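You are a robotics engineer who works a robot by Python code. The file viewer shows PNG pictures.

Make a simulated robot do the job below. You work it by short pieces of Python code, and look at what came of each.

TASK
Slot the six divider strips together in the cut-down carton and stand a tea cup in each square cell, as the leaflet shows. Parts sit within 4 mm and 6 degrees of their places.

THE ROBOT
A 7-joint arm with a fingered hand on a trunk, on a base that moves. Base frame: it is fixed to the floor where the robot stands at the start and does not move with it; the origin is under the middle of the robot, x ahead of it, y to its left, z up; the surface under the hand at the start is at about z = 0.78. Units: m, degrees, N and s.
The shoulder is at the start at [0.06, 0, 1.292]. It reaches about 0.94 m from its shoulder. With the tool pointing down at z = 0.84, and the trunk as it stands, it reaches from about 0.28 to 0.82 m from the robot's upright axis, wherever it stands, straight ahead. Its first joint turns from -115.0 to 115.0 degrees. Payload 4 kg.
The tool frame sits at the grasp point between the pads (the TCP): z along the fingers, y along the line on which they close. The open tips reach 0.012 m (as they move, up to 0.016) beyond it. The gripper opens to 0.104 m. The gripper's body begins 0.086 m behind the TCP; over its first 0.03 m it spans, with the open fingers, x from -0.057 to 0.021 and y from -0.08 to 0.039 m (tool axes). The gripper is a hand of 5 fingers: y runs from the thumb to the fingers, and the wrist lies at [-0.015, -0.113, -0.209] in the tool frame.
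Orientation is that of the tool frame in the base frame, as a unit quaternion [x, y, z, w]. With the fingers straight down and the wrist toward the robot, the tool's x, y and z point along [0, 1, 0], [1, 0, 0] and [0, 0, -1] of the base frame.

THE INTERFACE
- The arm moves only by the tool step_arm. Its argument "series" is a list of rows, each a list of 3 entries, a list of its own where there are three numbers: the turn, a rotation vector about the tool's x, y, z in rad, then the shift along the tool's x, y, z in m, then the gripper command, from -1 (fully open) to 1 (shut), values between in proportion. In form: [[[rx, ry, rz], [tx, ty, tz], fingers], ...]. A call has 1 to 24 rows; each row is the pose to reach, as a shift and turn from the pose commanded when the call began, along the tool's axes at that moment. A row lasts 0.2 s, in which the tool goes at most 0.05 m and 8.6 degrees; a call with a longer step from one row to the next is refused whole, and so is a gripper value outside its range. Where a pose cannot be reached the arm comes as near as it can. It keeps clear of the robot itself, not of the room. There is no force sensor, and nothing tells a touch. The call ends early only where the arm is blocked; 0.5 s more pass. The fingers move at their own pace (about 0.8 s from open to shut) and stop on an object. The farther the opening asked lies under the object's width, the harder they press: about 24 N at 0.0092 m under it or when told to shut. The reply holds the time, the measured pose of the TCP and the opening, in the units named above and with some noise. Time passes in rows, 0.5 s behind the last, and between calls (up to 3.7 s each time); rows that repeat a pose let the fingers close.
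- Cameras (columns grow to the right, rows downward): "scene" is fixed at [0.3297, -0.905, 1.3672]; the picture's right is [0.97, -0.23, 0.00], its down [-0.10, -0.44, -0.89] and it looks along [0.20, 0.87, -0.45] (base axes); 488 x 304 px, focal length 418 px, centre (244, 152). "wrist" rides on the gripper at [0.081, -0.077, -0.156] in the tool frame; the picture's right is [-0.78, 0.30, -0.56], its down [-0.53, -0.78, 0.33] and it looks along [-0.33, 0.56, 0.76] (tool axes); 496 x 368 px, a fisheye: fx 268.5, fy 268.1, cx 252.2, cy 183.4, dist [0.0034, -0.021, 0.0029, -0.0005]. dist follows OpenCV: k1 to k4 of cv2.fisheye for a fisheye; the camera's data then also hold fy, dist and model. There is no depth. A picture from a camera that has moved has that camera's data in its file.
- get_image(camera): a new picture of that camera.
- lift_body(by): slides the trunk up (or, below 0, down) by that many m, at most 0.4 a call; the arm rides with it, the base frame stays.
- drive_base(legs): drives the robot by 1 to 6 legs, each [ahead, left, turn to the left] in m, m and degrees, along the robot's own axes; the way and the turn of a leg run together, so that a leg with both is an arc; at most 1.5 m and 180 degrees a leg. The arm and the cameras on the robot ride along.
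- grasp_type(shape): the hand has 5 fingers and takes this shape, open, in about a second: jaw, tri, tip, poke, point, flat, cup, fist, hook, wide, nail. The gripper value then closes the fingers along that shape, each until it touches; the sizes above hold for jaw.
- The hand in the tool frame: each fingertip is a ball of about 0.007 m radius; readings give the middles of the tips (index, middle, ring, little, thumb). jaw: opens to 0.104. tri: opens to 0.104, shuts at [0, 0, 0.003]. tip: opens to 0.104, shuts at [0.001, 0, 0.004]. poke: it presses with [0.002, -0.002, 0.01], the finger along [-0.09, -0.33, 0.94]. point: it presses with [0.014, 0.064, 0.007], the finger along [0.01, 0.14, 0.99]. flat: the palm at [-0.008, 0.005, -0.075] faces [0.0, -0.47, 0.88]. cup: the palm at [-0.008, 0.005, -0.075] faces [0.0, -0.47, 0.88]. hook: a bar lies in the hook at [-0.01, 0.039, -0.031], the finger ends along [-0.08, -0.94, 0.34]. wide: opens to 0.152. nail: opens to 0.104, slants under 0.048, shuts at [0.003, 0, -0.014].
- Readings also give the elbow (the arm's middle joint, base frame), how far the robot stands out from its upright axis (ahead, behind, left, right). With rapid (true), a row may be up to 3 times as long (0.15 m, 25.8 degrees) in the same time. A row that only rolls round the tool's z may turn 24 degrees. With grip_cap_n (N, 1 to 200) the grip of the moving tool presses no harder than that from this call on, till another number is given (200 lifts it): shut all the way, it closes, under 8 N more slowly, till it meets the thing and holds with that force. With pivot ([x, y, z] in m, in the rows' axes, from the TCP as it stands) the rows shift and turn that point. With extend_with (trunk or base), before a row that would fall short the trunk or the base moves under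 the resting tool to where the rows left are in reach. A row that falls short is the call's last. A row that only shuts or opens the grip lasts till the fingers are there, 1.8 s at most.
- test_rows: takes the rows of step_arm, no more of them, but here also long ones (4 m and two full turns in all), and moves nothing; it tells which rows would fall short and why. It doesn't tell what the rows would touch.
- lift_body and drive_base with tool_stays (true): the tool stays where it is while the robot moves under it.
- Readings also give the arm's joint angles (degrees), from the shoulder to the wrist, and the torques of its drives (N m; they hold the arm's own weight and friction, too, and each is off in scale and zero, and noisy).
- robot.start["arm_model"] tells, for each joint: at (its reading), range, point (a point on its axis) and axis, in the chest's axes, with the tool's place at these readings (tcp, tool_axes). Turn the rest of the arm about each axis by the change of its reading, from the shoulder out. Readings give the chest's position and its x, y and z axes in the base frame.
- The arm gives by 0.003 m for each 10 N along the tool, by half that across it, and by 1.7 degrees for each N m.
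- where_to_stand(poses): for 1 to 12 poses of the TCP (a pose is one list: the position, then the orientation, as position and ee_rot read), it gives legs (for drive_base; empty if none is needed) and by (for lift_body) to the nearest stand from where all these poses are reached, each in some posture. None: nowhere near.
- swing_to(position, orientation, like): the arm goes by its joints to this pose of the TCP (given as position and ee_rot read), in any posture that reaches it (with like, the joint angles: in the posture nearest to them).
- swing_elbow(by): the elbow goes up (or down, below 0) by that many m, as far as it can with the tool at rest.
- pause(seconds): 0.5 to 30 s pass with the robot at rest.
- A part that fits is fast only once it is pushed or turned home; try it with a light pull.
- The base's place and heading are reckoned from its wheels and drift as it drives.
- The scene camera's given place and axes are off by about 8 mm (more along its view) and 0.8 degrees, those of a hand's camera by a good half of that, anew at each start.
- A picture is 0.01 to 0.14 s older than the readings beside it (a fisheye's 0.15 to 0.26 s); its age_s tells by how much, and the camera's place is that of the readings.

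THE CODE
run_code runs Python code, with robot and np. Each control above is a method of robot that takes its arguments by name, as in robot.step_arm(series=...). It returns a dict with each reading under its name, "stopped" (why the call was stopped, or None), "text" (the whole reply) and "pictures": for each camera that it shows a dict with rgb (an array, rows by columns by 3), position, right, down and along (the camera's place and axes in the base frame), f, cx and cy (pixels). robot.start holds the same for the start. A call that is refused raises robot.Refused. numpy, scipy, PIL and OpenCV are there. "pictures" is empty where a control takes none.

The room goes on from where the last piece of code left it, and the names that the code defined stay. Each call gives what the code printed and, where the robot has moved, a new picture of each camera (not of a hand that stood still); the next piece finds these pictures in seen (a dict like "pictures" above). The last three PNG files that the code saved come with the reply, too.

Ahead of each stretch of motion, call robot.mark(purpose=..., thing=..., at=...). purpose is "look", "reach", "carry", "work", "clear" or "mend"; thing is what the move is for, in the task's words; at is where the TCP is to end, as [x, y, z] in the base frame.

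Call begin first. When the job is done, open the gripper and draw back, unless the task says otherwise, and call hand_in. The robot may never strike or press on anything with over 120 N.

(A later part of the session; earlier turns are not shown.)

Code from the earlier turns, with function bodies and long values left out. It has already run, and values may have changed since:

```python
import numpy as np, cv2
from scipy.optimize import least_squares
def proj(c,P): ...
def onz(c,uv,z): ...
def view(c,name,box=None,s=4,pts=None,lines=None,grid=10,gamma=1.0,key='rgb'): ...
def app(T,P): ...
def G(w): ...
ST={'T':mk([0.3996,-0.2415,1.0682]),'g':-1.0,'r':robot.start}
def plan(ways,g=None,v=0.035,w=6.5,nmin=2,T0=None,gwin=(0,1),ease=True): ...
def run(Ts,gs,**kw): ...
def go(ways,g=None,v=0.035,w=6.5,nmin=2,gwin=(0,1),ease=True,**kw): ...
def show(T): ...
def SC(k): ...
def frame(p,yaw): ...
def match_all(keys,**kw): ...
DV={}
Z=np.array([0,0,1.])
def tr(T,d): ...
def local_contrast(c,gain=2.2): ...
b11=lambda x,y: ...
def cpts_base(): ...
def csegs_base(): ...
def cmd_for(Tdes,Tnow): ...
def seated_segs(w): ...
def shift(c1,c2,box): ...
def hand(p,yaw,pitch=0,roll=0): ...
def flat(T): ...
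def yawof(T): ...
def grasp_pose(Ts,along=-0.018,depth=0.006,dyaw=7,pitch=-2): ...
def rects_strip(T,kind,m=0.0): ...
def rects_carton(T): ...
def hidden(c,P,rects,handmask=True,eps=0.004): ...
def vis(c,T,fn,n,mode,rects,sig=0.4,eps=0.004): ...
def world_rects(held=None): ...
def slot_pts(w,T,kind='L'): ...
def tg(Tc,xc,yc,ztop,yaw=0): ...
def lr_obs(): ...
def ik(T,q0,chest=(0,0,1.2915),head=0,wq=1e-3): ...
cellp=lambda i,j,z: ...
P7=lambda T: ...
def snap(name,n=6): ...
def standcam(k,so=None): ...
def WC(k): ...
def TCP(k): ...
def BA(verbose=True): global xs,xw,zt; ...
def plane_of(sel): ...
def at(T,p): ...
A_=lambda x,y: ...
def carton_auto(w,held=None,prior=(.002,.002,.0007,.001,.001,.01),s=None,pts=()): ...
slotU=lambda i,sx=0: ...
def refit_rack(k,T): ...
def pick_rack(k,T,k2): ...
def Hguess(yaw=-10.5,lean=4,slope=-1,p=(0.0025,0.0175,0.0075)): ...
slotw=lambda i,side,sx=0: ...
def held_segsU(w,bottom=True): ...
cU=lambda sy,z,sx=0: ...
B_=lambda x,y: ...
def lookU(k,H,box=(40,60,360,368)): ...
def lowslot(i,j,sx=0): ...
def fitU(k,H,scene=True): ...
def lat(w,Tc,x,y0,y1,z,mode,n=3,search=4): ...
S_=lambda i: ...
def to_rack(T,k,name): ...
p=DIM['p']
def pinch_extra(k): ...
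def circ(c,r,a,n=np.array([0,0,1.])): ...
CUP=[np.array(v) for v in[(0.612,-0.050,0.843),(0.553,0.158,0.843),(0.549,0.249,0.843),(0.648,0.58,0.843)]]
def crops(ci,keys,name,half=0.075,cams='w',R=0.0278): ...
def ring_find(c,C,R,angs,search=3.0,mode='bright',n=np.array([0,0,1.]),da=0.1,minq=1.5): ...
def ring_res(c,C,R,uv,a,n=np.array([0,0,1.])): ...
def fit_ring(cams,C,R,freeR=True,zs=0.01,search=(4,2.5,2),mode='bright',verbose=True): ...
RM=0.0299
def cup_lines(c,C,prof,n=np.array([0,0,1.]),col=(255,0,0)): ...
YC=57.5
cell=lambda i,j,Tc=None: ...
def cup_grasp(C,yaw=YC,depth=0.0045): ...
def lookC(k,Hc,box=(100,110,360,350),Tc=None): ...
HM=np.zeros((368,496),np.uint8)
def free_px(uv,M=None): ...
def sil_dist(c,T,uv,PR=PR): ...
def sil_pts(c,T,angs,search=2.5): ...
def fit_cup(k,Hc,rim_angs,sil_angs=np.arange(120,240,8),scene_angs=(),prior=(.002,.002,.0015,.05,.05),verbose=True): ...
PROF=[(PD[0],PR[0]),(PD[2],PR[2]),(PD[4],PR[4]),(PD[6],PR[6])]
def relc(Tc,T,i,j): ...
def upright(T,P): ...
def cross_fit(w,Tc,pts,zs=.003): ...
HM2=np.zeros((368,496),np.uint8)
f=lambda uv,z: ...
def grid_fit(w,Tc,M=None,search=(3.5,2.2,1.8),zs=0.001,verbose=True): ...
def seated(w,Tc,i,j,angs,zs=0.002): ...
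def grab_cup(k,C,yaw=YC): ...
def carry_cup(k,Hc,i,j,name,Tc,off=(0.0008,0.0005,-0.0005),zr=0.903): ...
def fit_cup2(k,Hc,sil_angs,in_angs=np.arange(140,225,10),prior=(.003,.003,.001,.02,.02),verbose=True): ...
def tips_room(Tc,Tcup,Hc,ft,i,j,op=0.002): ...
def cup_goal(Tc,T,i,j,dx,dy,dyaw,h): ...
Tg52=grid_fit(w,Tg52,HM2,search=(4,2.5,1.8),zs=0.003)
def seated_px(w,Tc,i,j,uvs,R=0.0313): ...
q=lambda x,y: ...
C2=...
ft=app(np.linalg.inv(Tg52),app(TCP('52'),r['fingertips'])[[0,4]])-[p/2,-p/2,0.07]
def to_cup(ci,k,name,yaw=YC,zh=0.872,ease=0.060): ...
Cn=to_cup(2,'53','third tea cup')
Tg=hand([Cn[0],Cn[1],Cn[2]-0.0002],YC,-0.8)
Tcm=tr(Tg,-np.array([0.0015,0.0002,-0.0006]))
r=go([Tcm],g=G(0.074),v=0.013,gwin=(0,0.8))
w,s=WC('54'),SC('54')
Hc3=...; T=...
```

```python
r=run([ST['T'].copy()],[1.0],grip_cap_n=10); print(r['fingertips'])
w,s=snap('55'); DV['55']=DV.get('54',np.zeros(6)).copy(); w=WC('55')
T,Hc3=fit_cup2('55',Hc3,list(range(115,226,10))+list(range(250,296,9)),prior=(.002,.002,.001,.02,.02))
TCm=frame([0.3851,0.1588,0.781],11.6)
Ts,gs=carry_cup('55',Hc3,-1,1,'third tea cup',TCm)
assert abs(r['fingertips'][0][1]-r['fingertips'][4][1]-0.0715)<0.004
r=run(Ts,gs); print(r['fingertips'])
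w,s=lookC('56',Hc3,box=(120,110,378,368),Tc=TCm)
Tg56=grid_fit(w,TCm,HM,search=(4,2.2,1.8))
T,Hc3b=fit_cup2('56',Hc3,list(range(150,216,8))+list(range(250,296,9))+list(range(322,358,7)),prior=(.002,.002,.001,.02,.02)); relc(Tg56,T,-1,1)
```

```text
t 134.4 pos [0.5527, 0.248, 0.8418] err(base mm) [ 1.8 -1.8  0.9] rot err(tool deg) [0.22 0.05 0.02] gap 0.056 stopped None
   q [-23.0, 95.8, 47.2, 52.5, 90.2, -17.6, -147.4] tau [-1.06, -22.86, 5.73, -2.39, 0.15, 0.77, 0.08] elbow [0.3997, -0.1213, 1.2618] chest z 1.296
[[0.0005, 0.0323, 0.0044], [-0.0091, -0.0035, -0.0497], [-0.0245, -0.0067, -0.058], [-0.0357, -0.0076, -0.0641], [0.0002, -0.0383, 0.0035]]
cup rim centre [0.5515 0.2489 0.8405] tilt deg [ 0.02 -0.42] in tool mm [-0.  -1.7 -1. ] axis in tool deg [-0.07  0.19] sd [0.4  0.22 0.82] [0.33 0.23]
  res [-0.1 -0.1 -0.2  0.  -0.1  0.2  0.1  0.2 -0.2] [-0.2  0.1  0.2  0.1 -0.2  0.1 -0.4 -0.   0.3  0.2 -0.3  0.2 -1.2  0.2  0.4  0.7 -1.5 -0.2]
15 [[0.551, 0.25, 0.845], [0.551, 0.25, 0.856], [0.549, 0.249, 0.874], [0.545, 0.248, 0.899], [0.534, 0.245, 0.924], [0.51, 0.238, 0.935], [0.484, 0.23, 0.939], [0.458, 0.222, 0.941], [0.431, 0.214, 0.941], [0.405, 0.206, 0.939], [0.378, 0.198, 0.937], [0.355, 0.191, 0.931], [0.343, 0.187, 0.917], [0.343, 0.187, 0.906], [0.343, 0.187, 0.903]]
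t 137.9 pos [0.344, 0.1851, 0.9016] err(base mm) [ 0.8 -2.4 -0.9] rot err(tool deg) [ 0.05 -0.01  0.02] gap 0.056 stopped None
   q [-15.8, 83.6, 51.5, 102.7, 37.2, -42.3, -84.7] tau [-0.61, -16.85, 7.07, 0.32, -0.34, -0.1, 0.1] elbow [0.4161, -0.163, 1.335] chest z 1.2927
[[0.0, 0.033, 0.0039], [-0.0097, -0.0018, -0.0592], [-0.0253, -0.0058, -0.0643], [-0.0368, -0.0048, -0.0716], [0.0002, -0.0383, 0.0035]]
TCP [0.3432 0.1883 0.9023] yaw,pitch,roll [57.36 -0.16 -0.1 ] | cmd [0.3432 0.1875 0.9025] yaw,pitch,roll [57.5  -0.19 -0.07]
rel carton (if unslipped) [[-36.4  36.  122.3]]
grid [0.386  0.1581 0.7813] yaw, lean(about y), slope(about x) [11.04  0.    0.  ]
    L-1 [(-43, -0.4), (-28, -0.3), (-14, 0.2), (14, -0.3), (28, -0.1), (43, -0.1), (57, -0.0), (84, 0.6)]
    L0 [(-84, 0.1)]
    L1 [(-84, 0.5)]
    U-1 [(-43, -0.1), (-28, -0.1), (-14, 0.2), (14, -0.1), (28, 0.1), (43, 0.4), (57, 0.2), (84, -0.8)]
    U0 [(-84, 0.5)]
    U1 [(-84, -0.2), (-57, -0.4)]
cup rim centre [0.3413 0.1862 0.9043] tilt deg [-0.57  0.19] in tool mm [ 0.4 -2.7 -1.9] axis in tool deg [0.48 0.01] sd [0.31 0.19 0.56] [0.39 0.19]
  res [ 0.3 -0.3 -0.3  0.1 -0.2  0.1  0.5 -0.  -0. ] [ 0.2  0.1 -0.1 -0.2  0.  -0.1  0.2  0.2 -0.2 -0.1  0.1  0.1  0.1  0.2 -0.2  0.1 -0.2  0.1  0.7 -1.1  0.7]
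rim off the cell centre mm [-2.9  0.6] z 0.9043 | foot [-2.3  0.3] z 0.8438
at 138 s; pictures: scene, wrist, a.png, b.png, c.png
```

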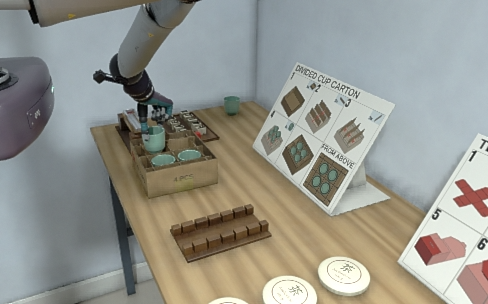

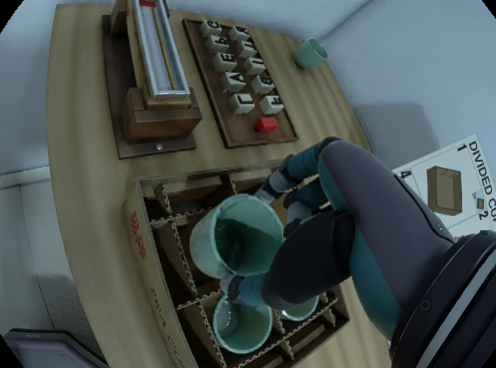

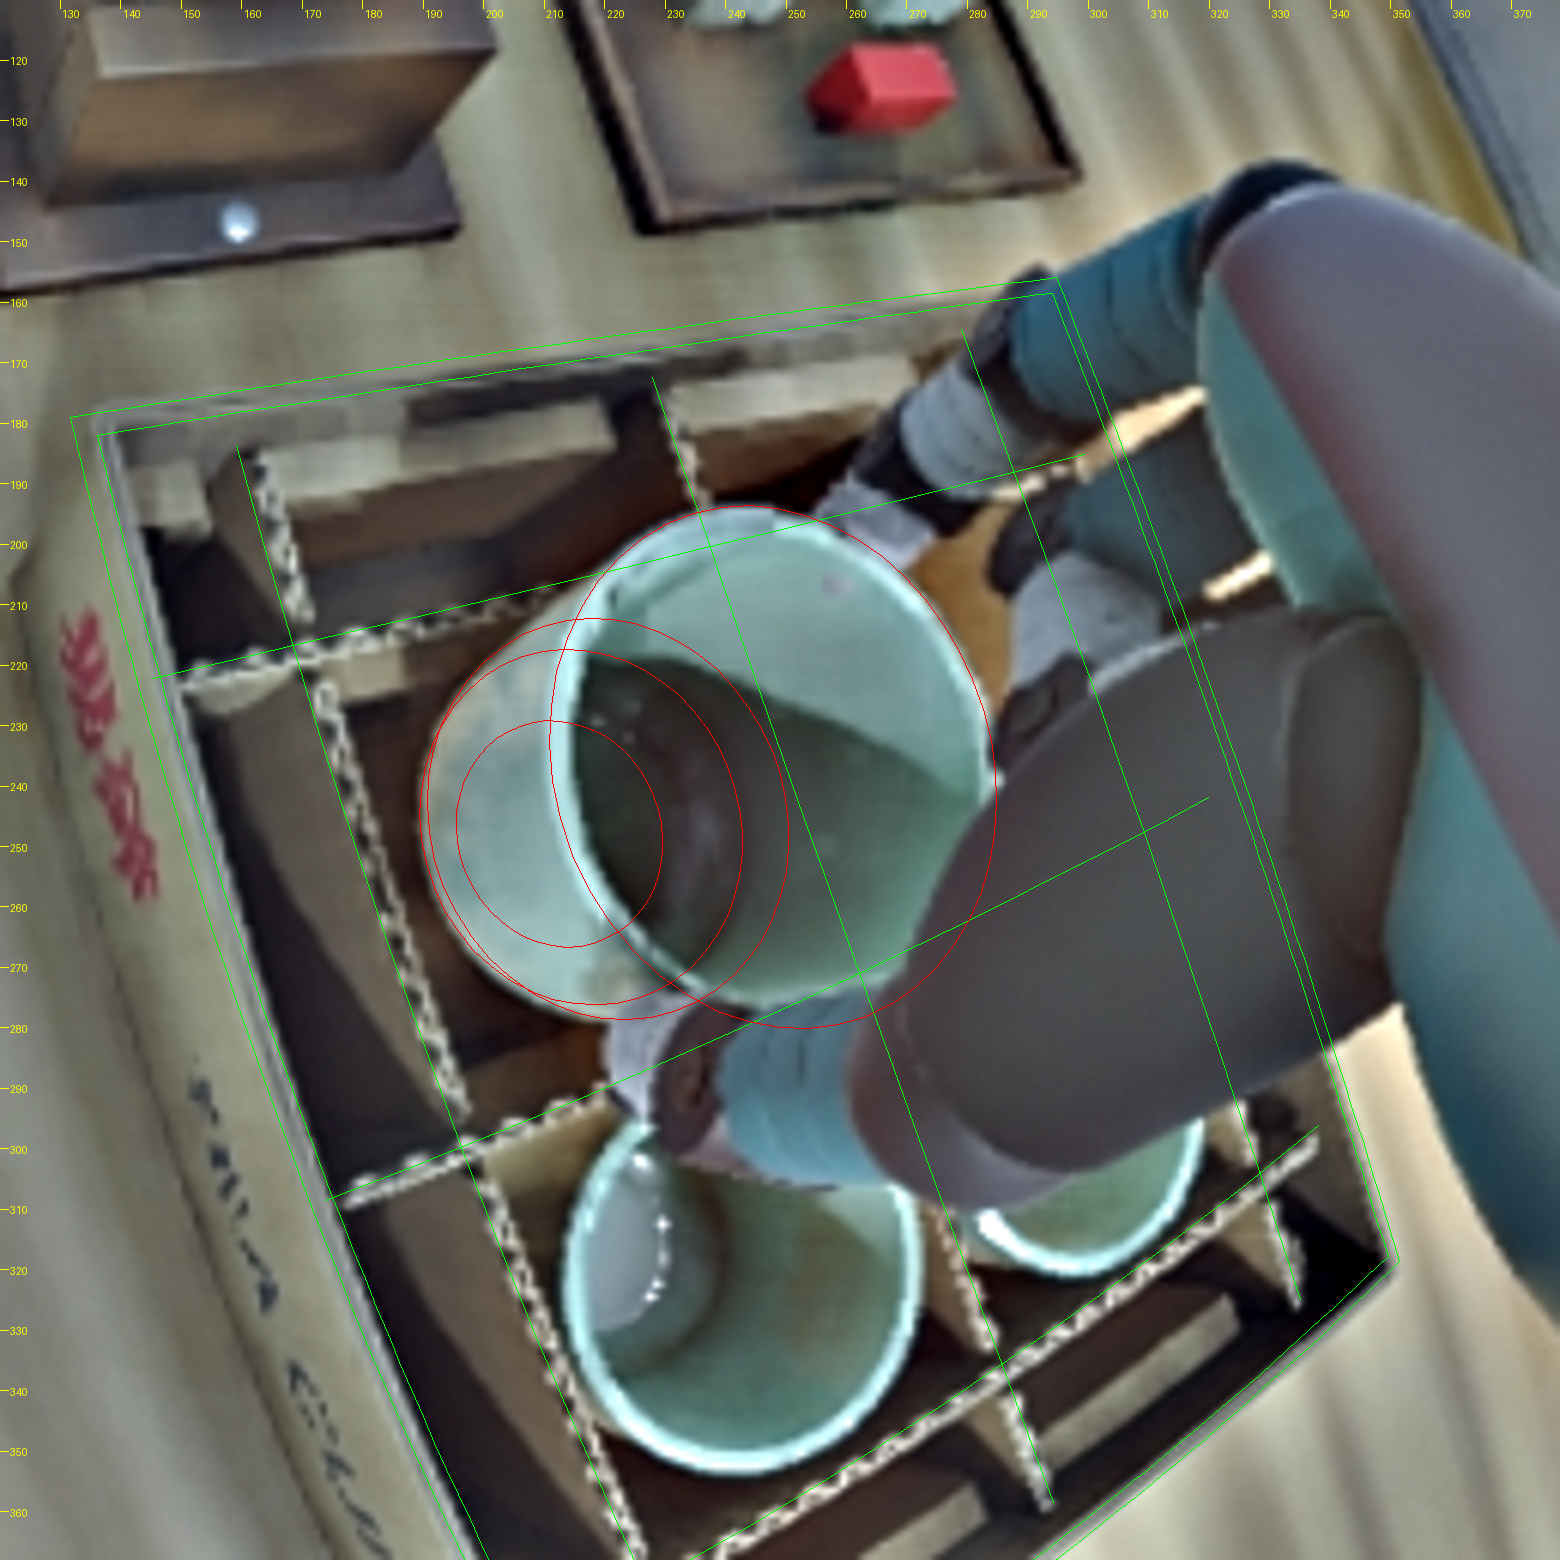

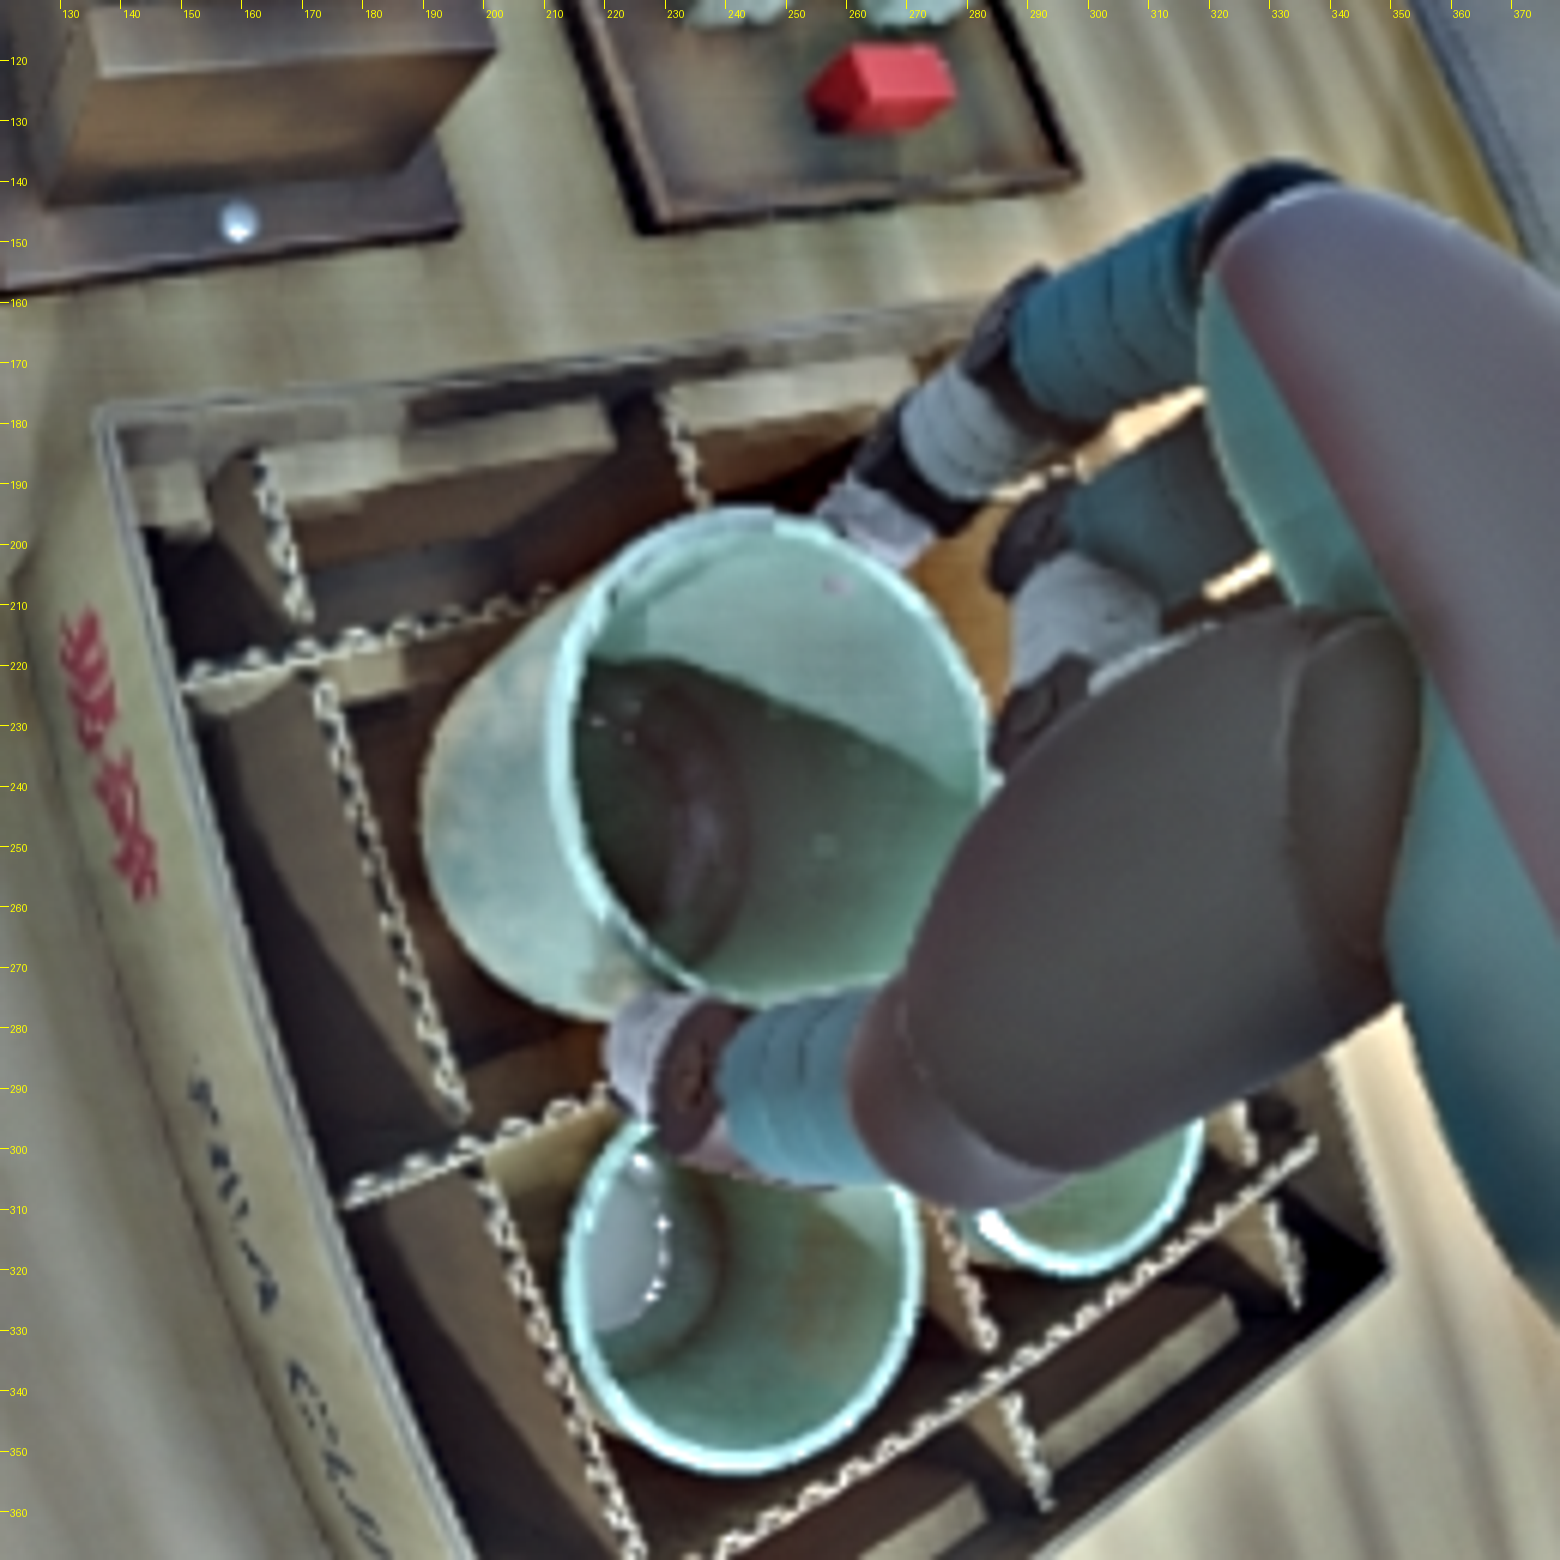

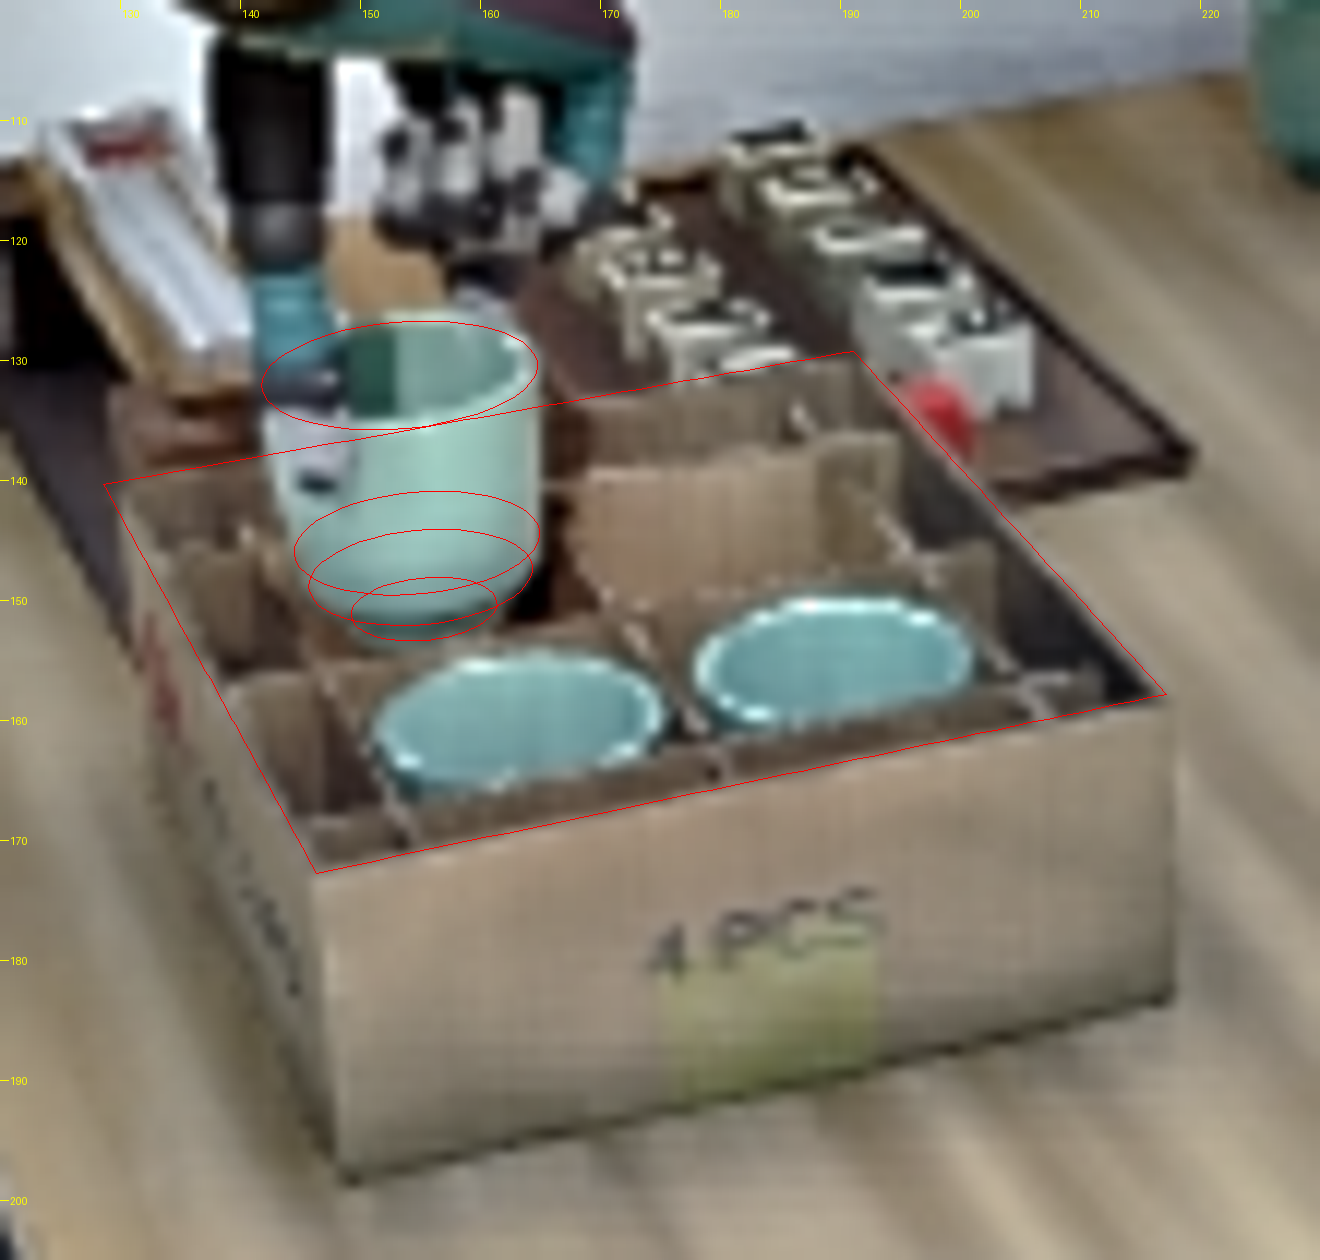

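```python
seated(w,Tg56,-1,-1,list(range(180,361,12))+[10,20]); 
Hc3c=Hc3b.copy(); Hc3c[:3,3]=[0.0002,-0.0024,-0.0013]; T=TCP('56')@Hc3c; relc(Tg56,T,-1,1)
D=cup_goal(Tg56,T,-1,1,0.0,0.0,-1.0,0.0085); print(tips_room(Tg56,D,Hc3c,r['fingertips'],-1,1))
T2=cmd_for(D,T); T1=tr(T2,0.024*Z)
r=go([T1,T2],v=0.009,w=2); print(r['fingertips'])
w,s=lookC('57',Hc3c,box=(130,120,378,368),Tc=Tg56)
Tg57=grid_fit(w,Tg56,HM2,search=(3.5,2.2,1.8),zs=0.002); T=TCP('57')@Hc3c; relc(Tg57,T,-1,1); print(tips_room(Tg57,T,Hc3c,r['fingertips'],-1,1))
```

```text
[0.3602 0.1152 0.8456 0.0299] sd [0.65 0.44 1.04 0.05] n 18 rms px [0.39]
(-1, -1) rim off the cell centre, and under the strip tops, mm [ 2.  -1.7 -5.8]
rim off the cell centre mm [-2.5  0.6] z 0.9036 | foot [-1.9  0.3] z 0.8431
[([26.4, 26.5, 3.3], 'clear', 2.1), ([-26.7, -26.9, 3.7], 'clear', 0.3)]
t 139.7 pos [0.3453, 0.1867, 0.8577] err(base mm) [-0.5 -0.6 -1. ] rot err(tool deg) [-0.12  0.14 -0.15] gap 0.056 stopped None
   q [-16.5, 89.7, 49.2, 98.3, 31.3, -41.5, -81.7] tau [-0.95, -17.09, 7.43, 0.55, -0.31, -0.1, 0.11] elbow [0.4164, -0.1571, 1.296] chest z 1.2927
[[0.0, 0.033, 0.0039], [-0.0097, -0.0018, -0.0592], [-0.0253, -0.0058, -0.0643], [-0.0368, -0.0048, -0.0716], [0.0002, -0.0383, 0.0035]]
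TCP [0.3453 0.1875 0.8583] yaw,pitch,roll [56.62 -0.16  0.55] | cmd [0.3458 0.1873 0.8587] yaw,pitch,roll [56.5  -0.05  0.51]
rel carton (if unslipped) [[-36.1  35.1  78.3]]
grid [0.3863 0.1575 0.7794] yaw, lean(about y), slope(about x) [11.15  0.    0.  ]
    L-1 [(-28, -0.1), (-14, -0.0), (14, -0.1), (28, -0.2), (43, -0.2), (57, 0.2), (84, 0.2)]
    L0 [(-84, 0.1), (-57, 0.1)]
    U-1 [(-28, -0.2), (-14, 0.2), (14, 0.1), (28, 0.1)]
    U0 [(-84, 0.5)]
    U1 [(-84, -0.1), (-57, -0.3), (-43, -0.1)]
rim off the cell centre mm [-0.6  0.2] z 0.8596 | foot [-0.6  0.4] z 0.7991
[([25.7, 26.8, 5.2], 'clear', 2.7), ([-27.2, -26.7, 5.3], 'clear', 1.0)]
at 140 s; pictures: scene, wrist, a.png, b.png, c.png
```

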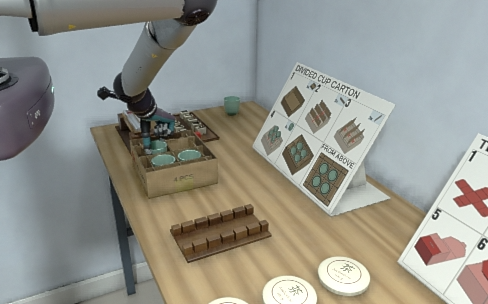

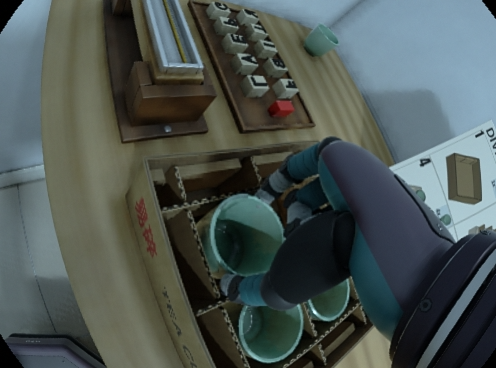

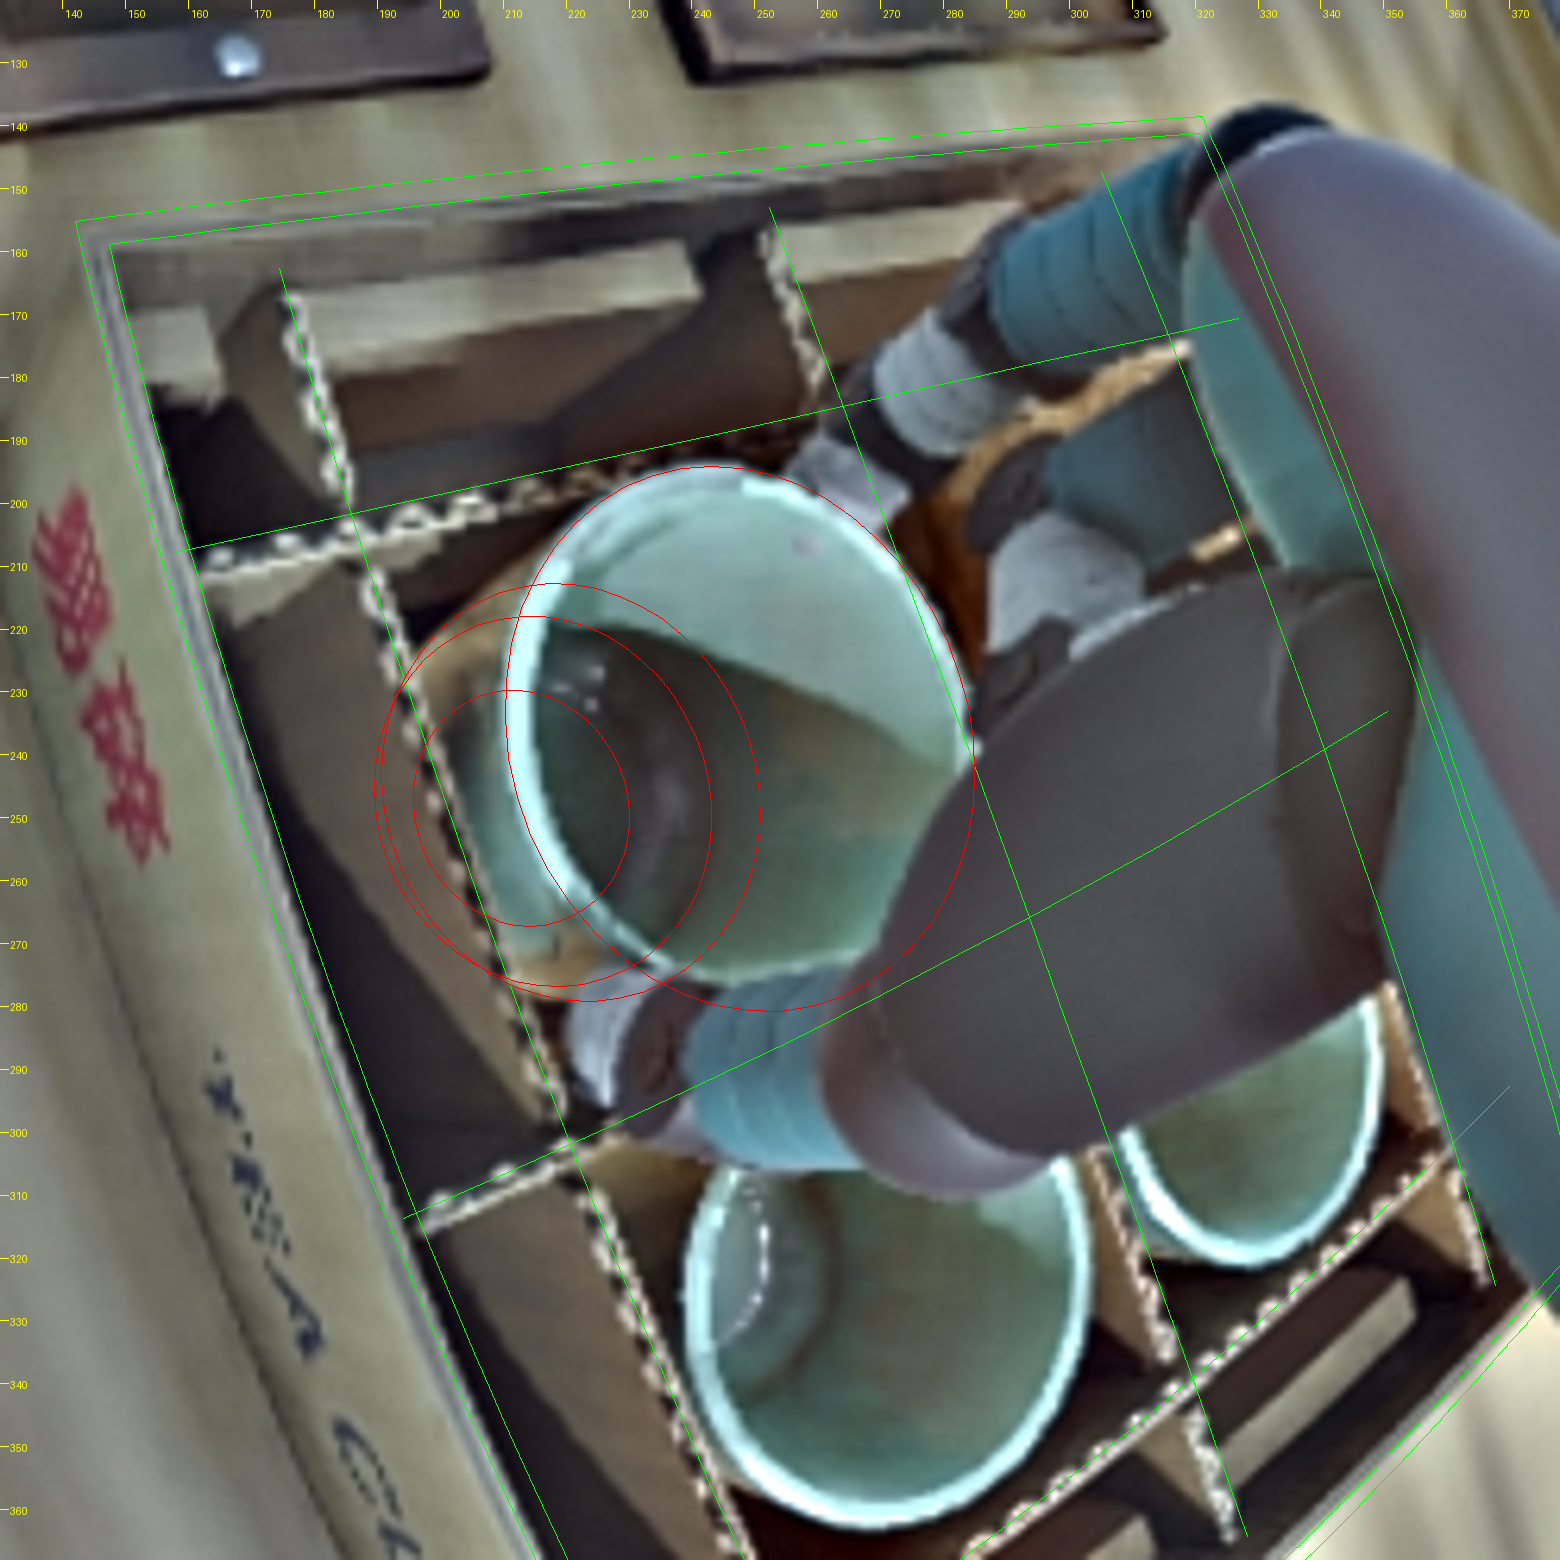

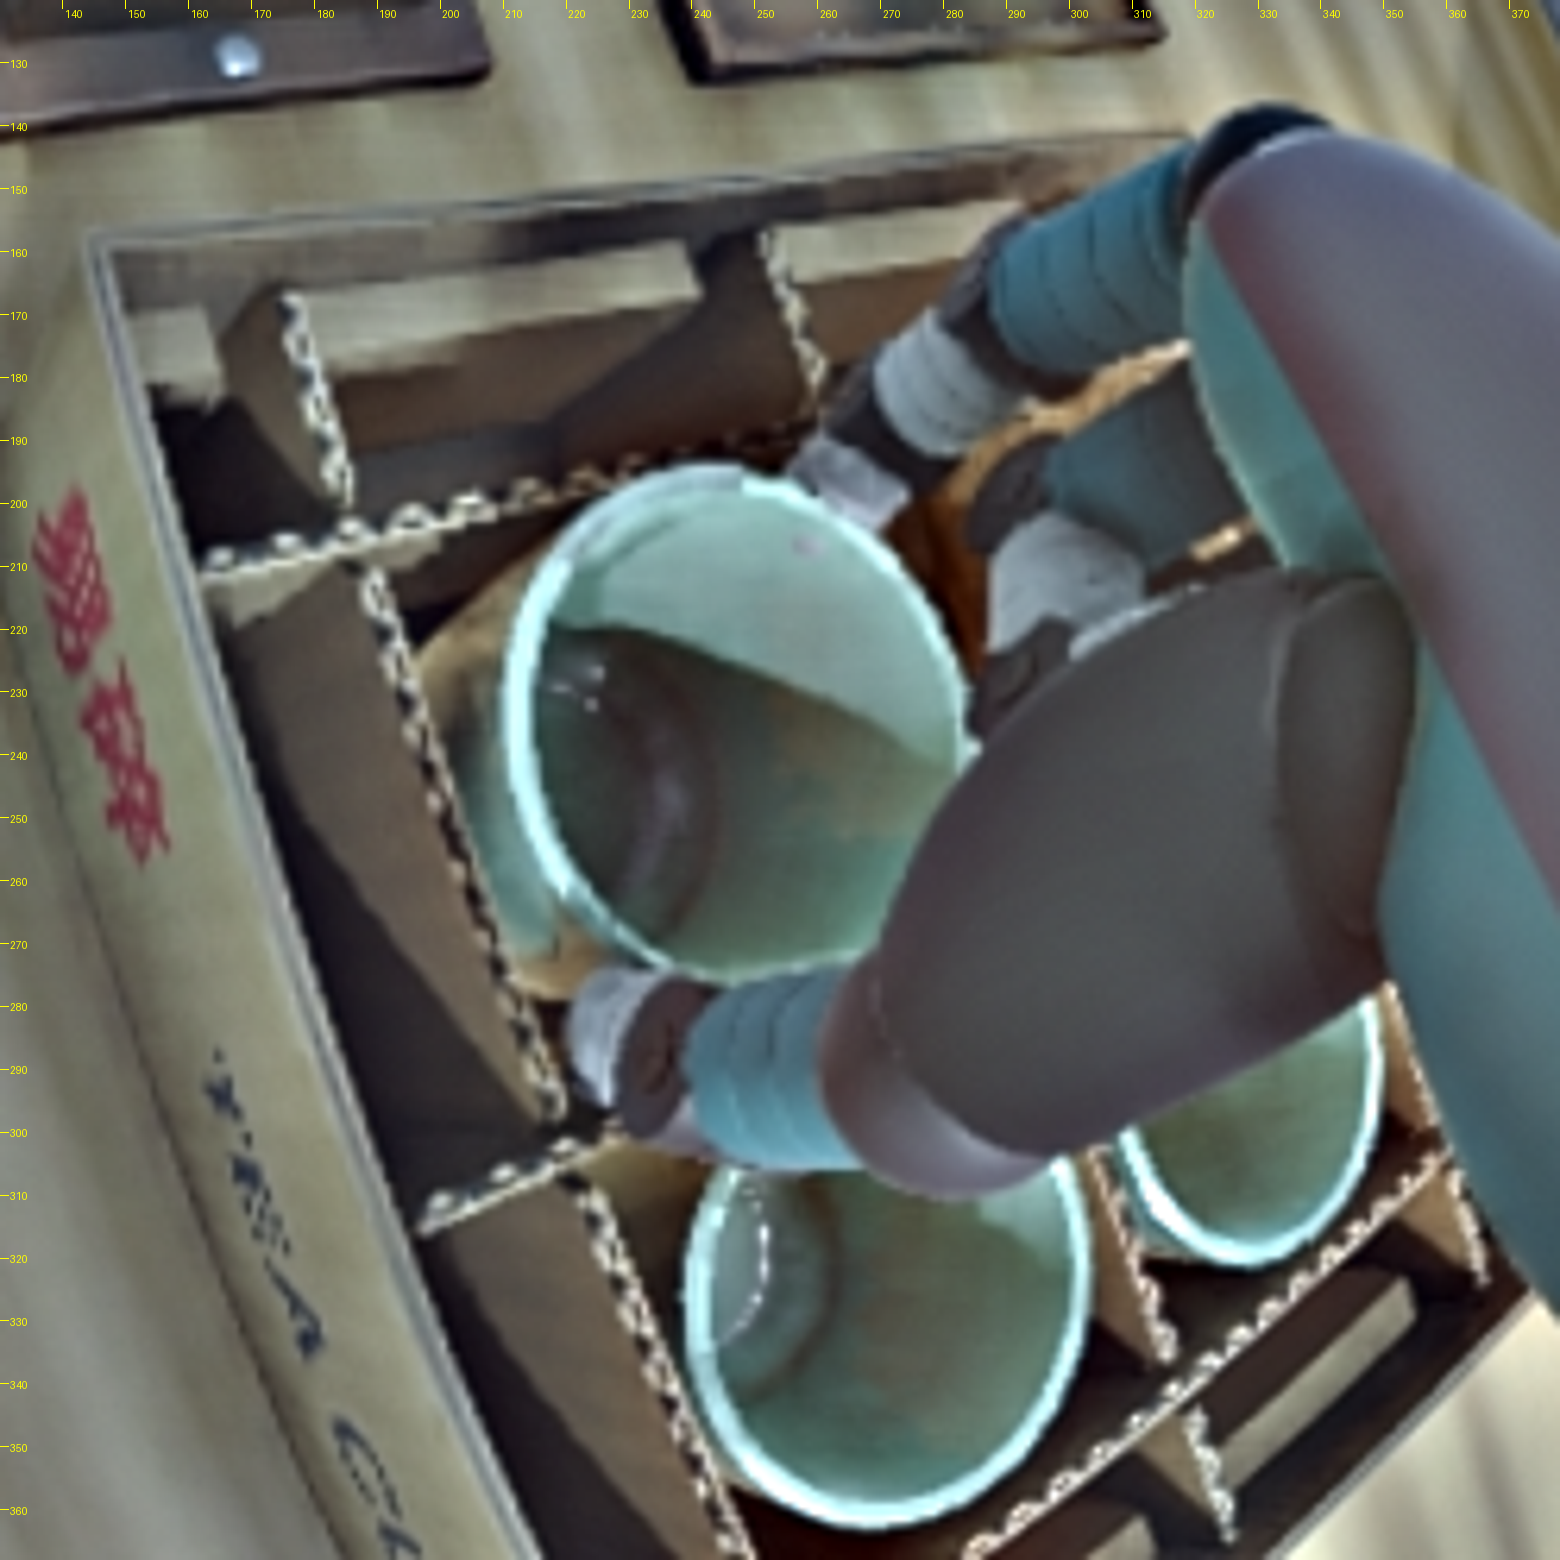

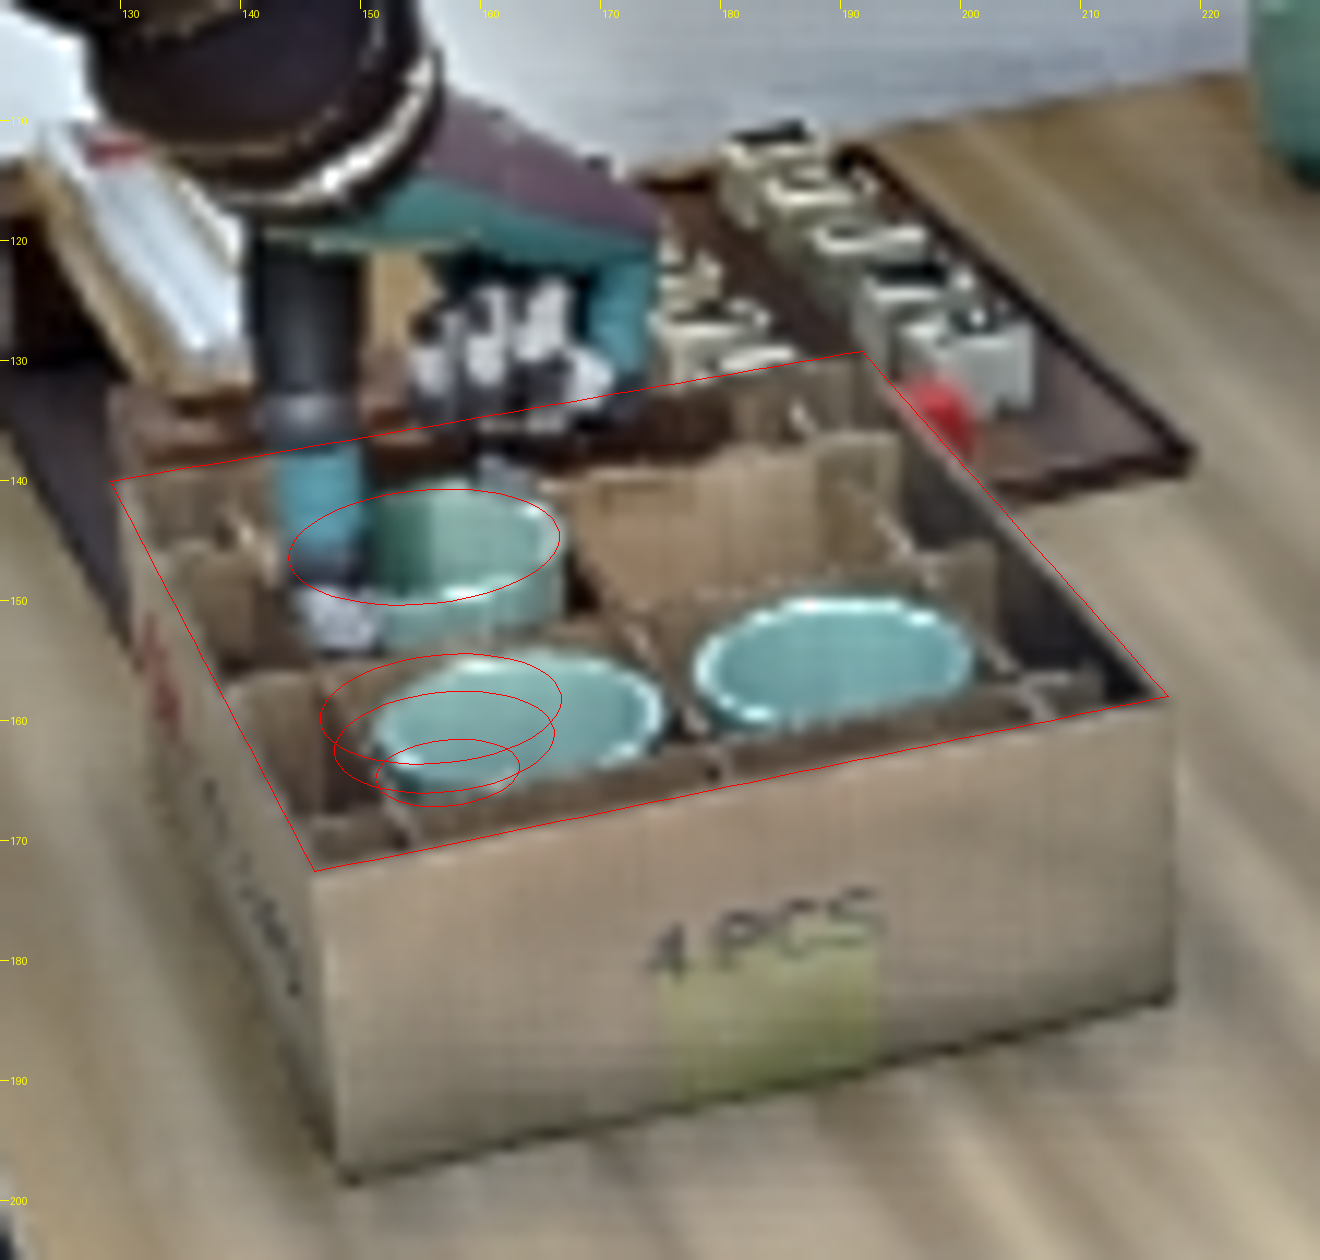

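```python
T1=tr(ST['T'],-0.0015*Z)
robot.mark(purpose='clear',thing='third tea cup',at=[float(a) for a in T1[:3,3]])
r=run([T1,T1],[1.0,G(0.064)]); print(r['fingertips'])
w,s=lookC('58',None,box=(130,120,378,368),Tc=Tg57)
Tg58=grid_fit(w,Tg57,HM2,search=(3.5,2.2,1.8),zs=0.002)
C3=seated(w,Tg58,-1,1,list(range(-20,215,10))+[310,320,330],zs=0.001)
```

```text
t 141.0 pos [0.3458, 0.1863, 0.8581] err(base mm) [-0.  -1.   0.9] rot err(tool deg) [-0.15  0.03 -0.04] gap 0.0631 stopped None
   q [-16.7, 89.8, 49.2, 98.1, 31.2, -41.5, -81.7] tau [-1.17, -17.19, 7.03, 1.3, -0.04, -0.1, 0.03] elbow [0.4143, -0.1588, 1.294] chest z 1.2927
[[0.0007, 0.0356, 0.0037], [-0.0097, -0.0018, -0.0592], [-0.0245, -0.006, -0.0641], [-0.0368, -0.0048, -0.0716], [0.001, -0.0399, 0.0029]]
TCP [0.3452 0.1878 0.8577] yaw,pitch,roll [56.51 -0.19  0.48] | cmd [0.3458 0.1873 0.8572] yaw,pitch,roll [56.5  -0.05  0.51]
grid [0.3844 0.1576 0.7814] yaw, lean(about y), slope(about x) [11.62  0.    0.  ]
    L-1 [(-28, -0.9), (-14, -0.4), (14, -0.3), (28, -0.4), (43, -0.0), (57, 0.2), (84, 0.8)]
    L0 [(-84, -0.0), (-57, 0.5), (-43, 0.6)]
    U-1 [(-28, 0.0), (-14, 0.3), (14, 0.2), (28, -0.1)]
    U0 [(-84, -0.4)]
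    U1 [(-84, 0.1), (-57, -0.2)]
[0.3463 0.1845 0.8455 0.0299] sd [0.42 0.18 0.58 0.05] n 27 rms px [0.62]
(-1, 1) rim off the cell centre, and under the strip tops, mm [ 3.6 -1.4 -5.9]
at 141 s; pictures: scene, wrist, a.png, b.png, c.png
```

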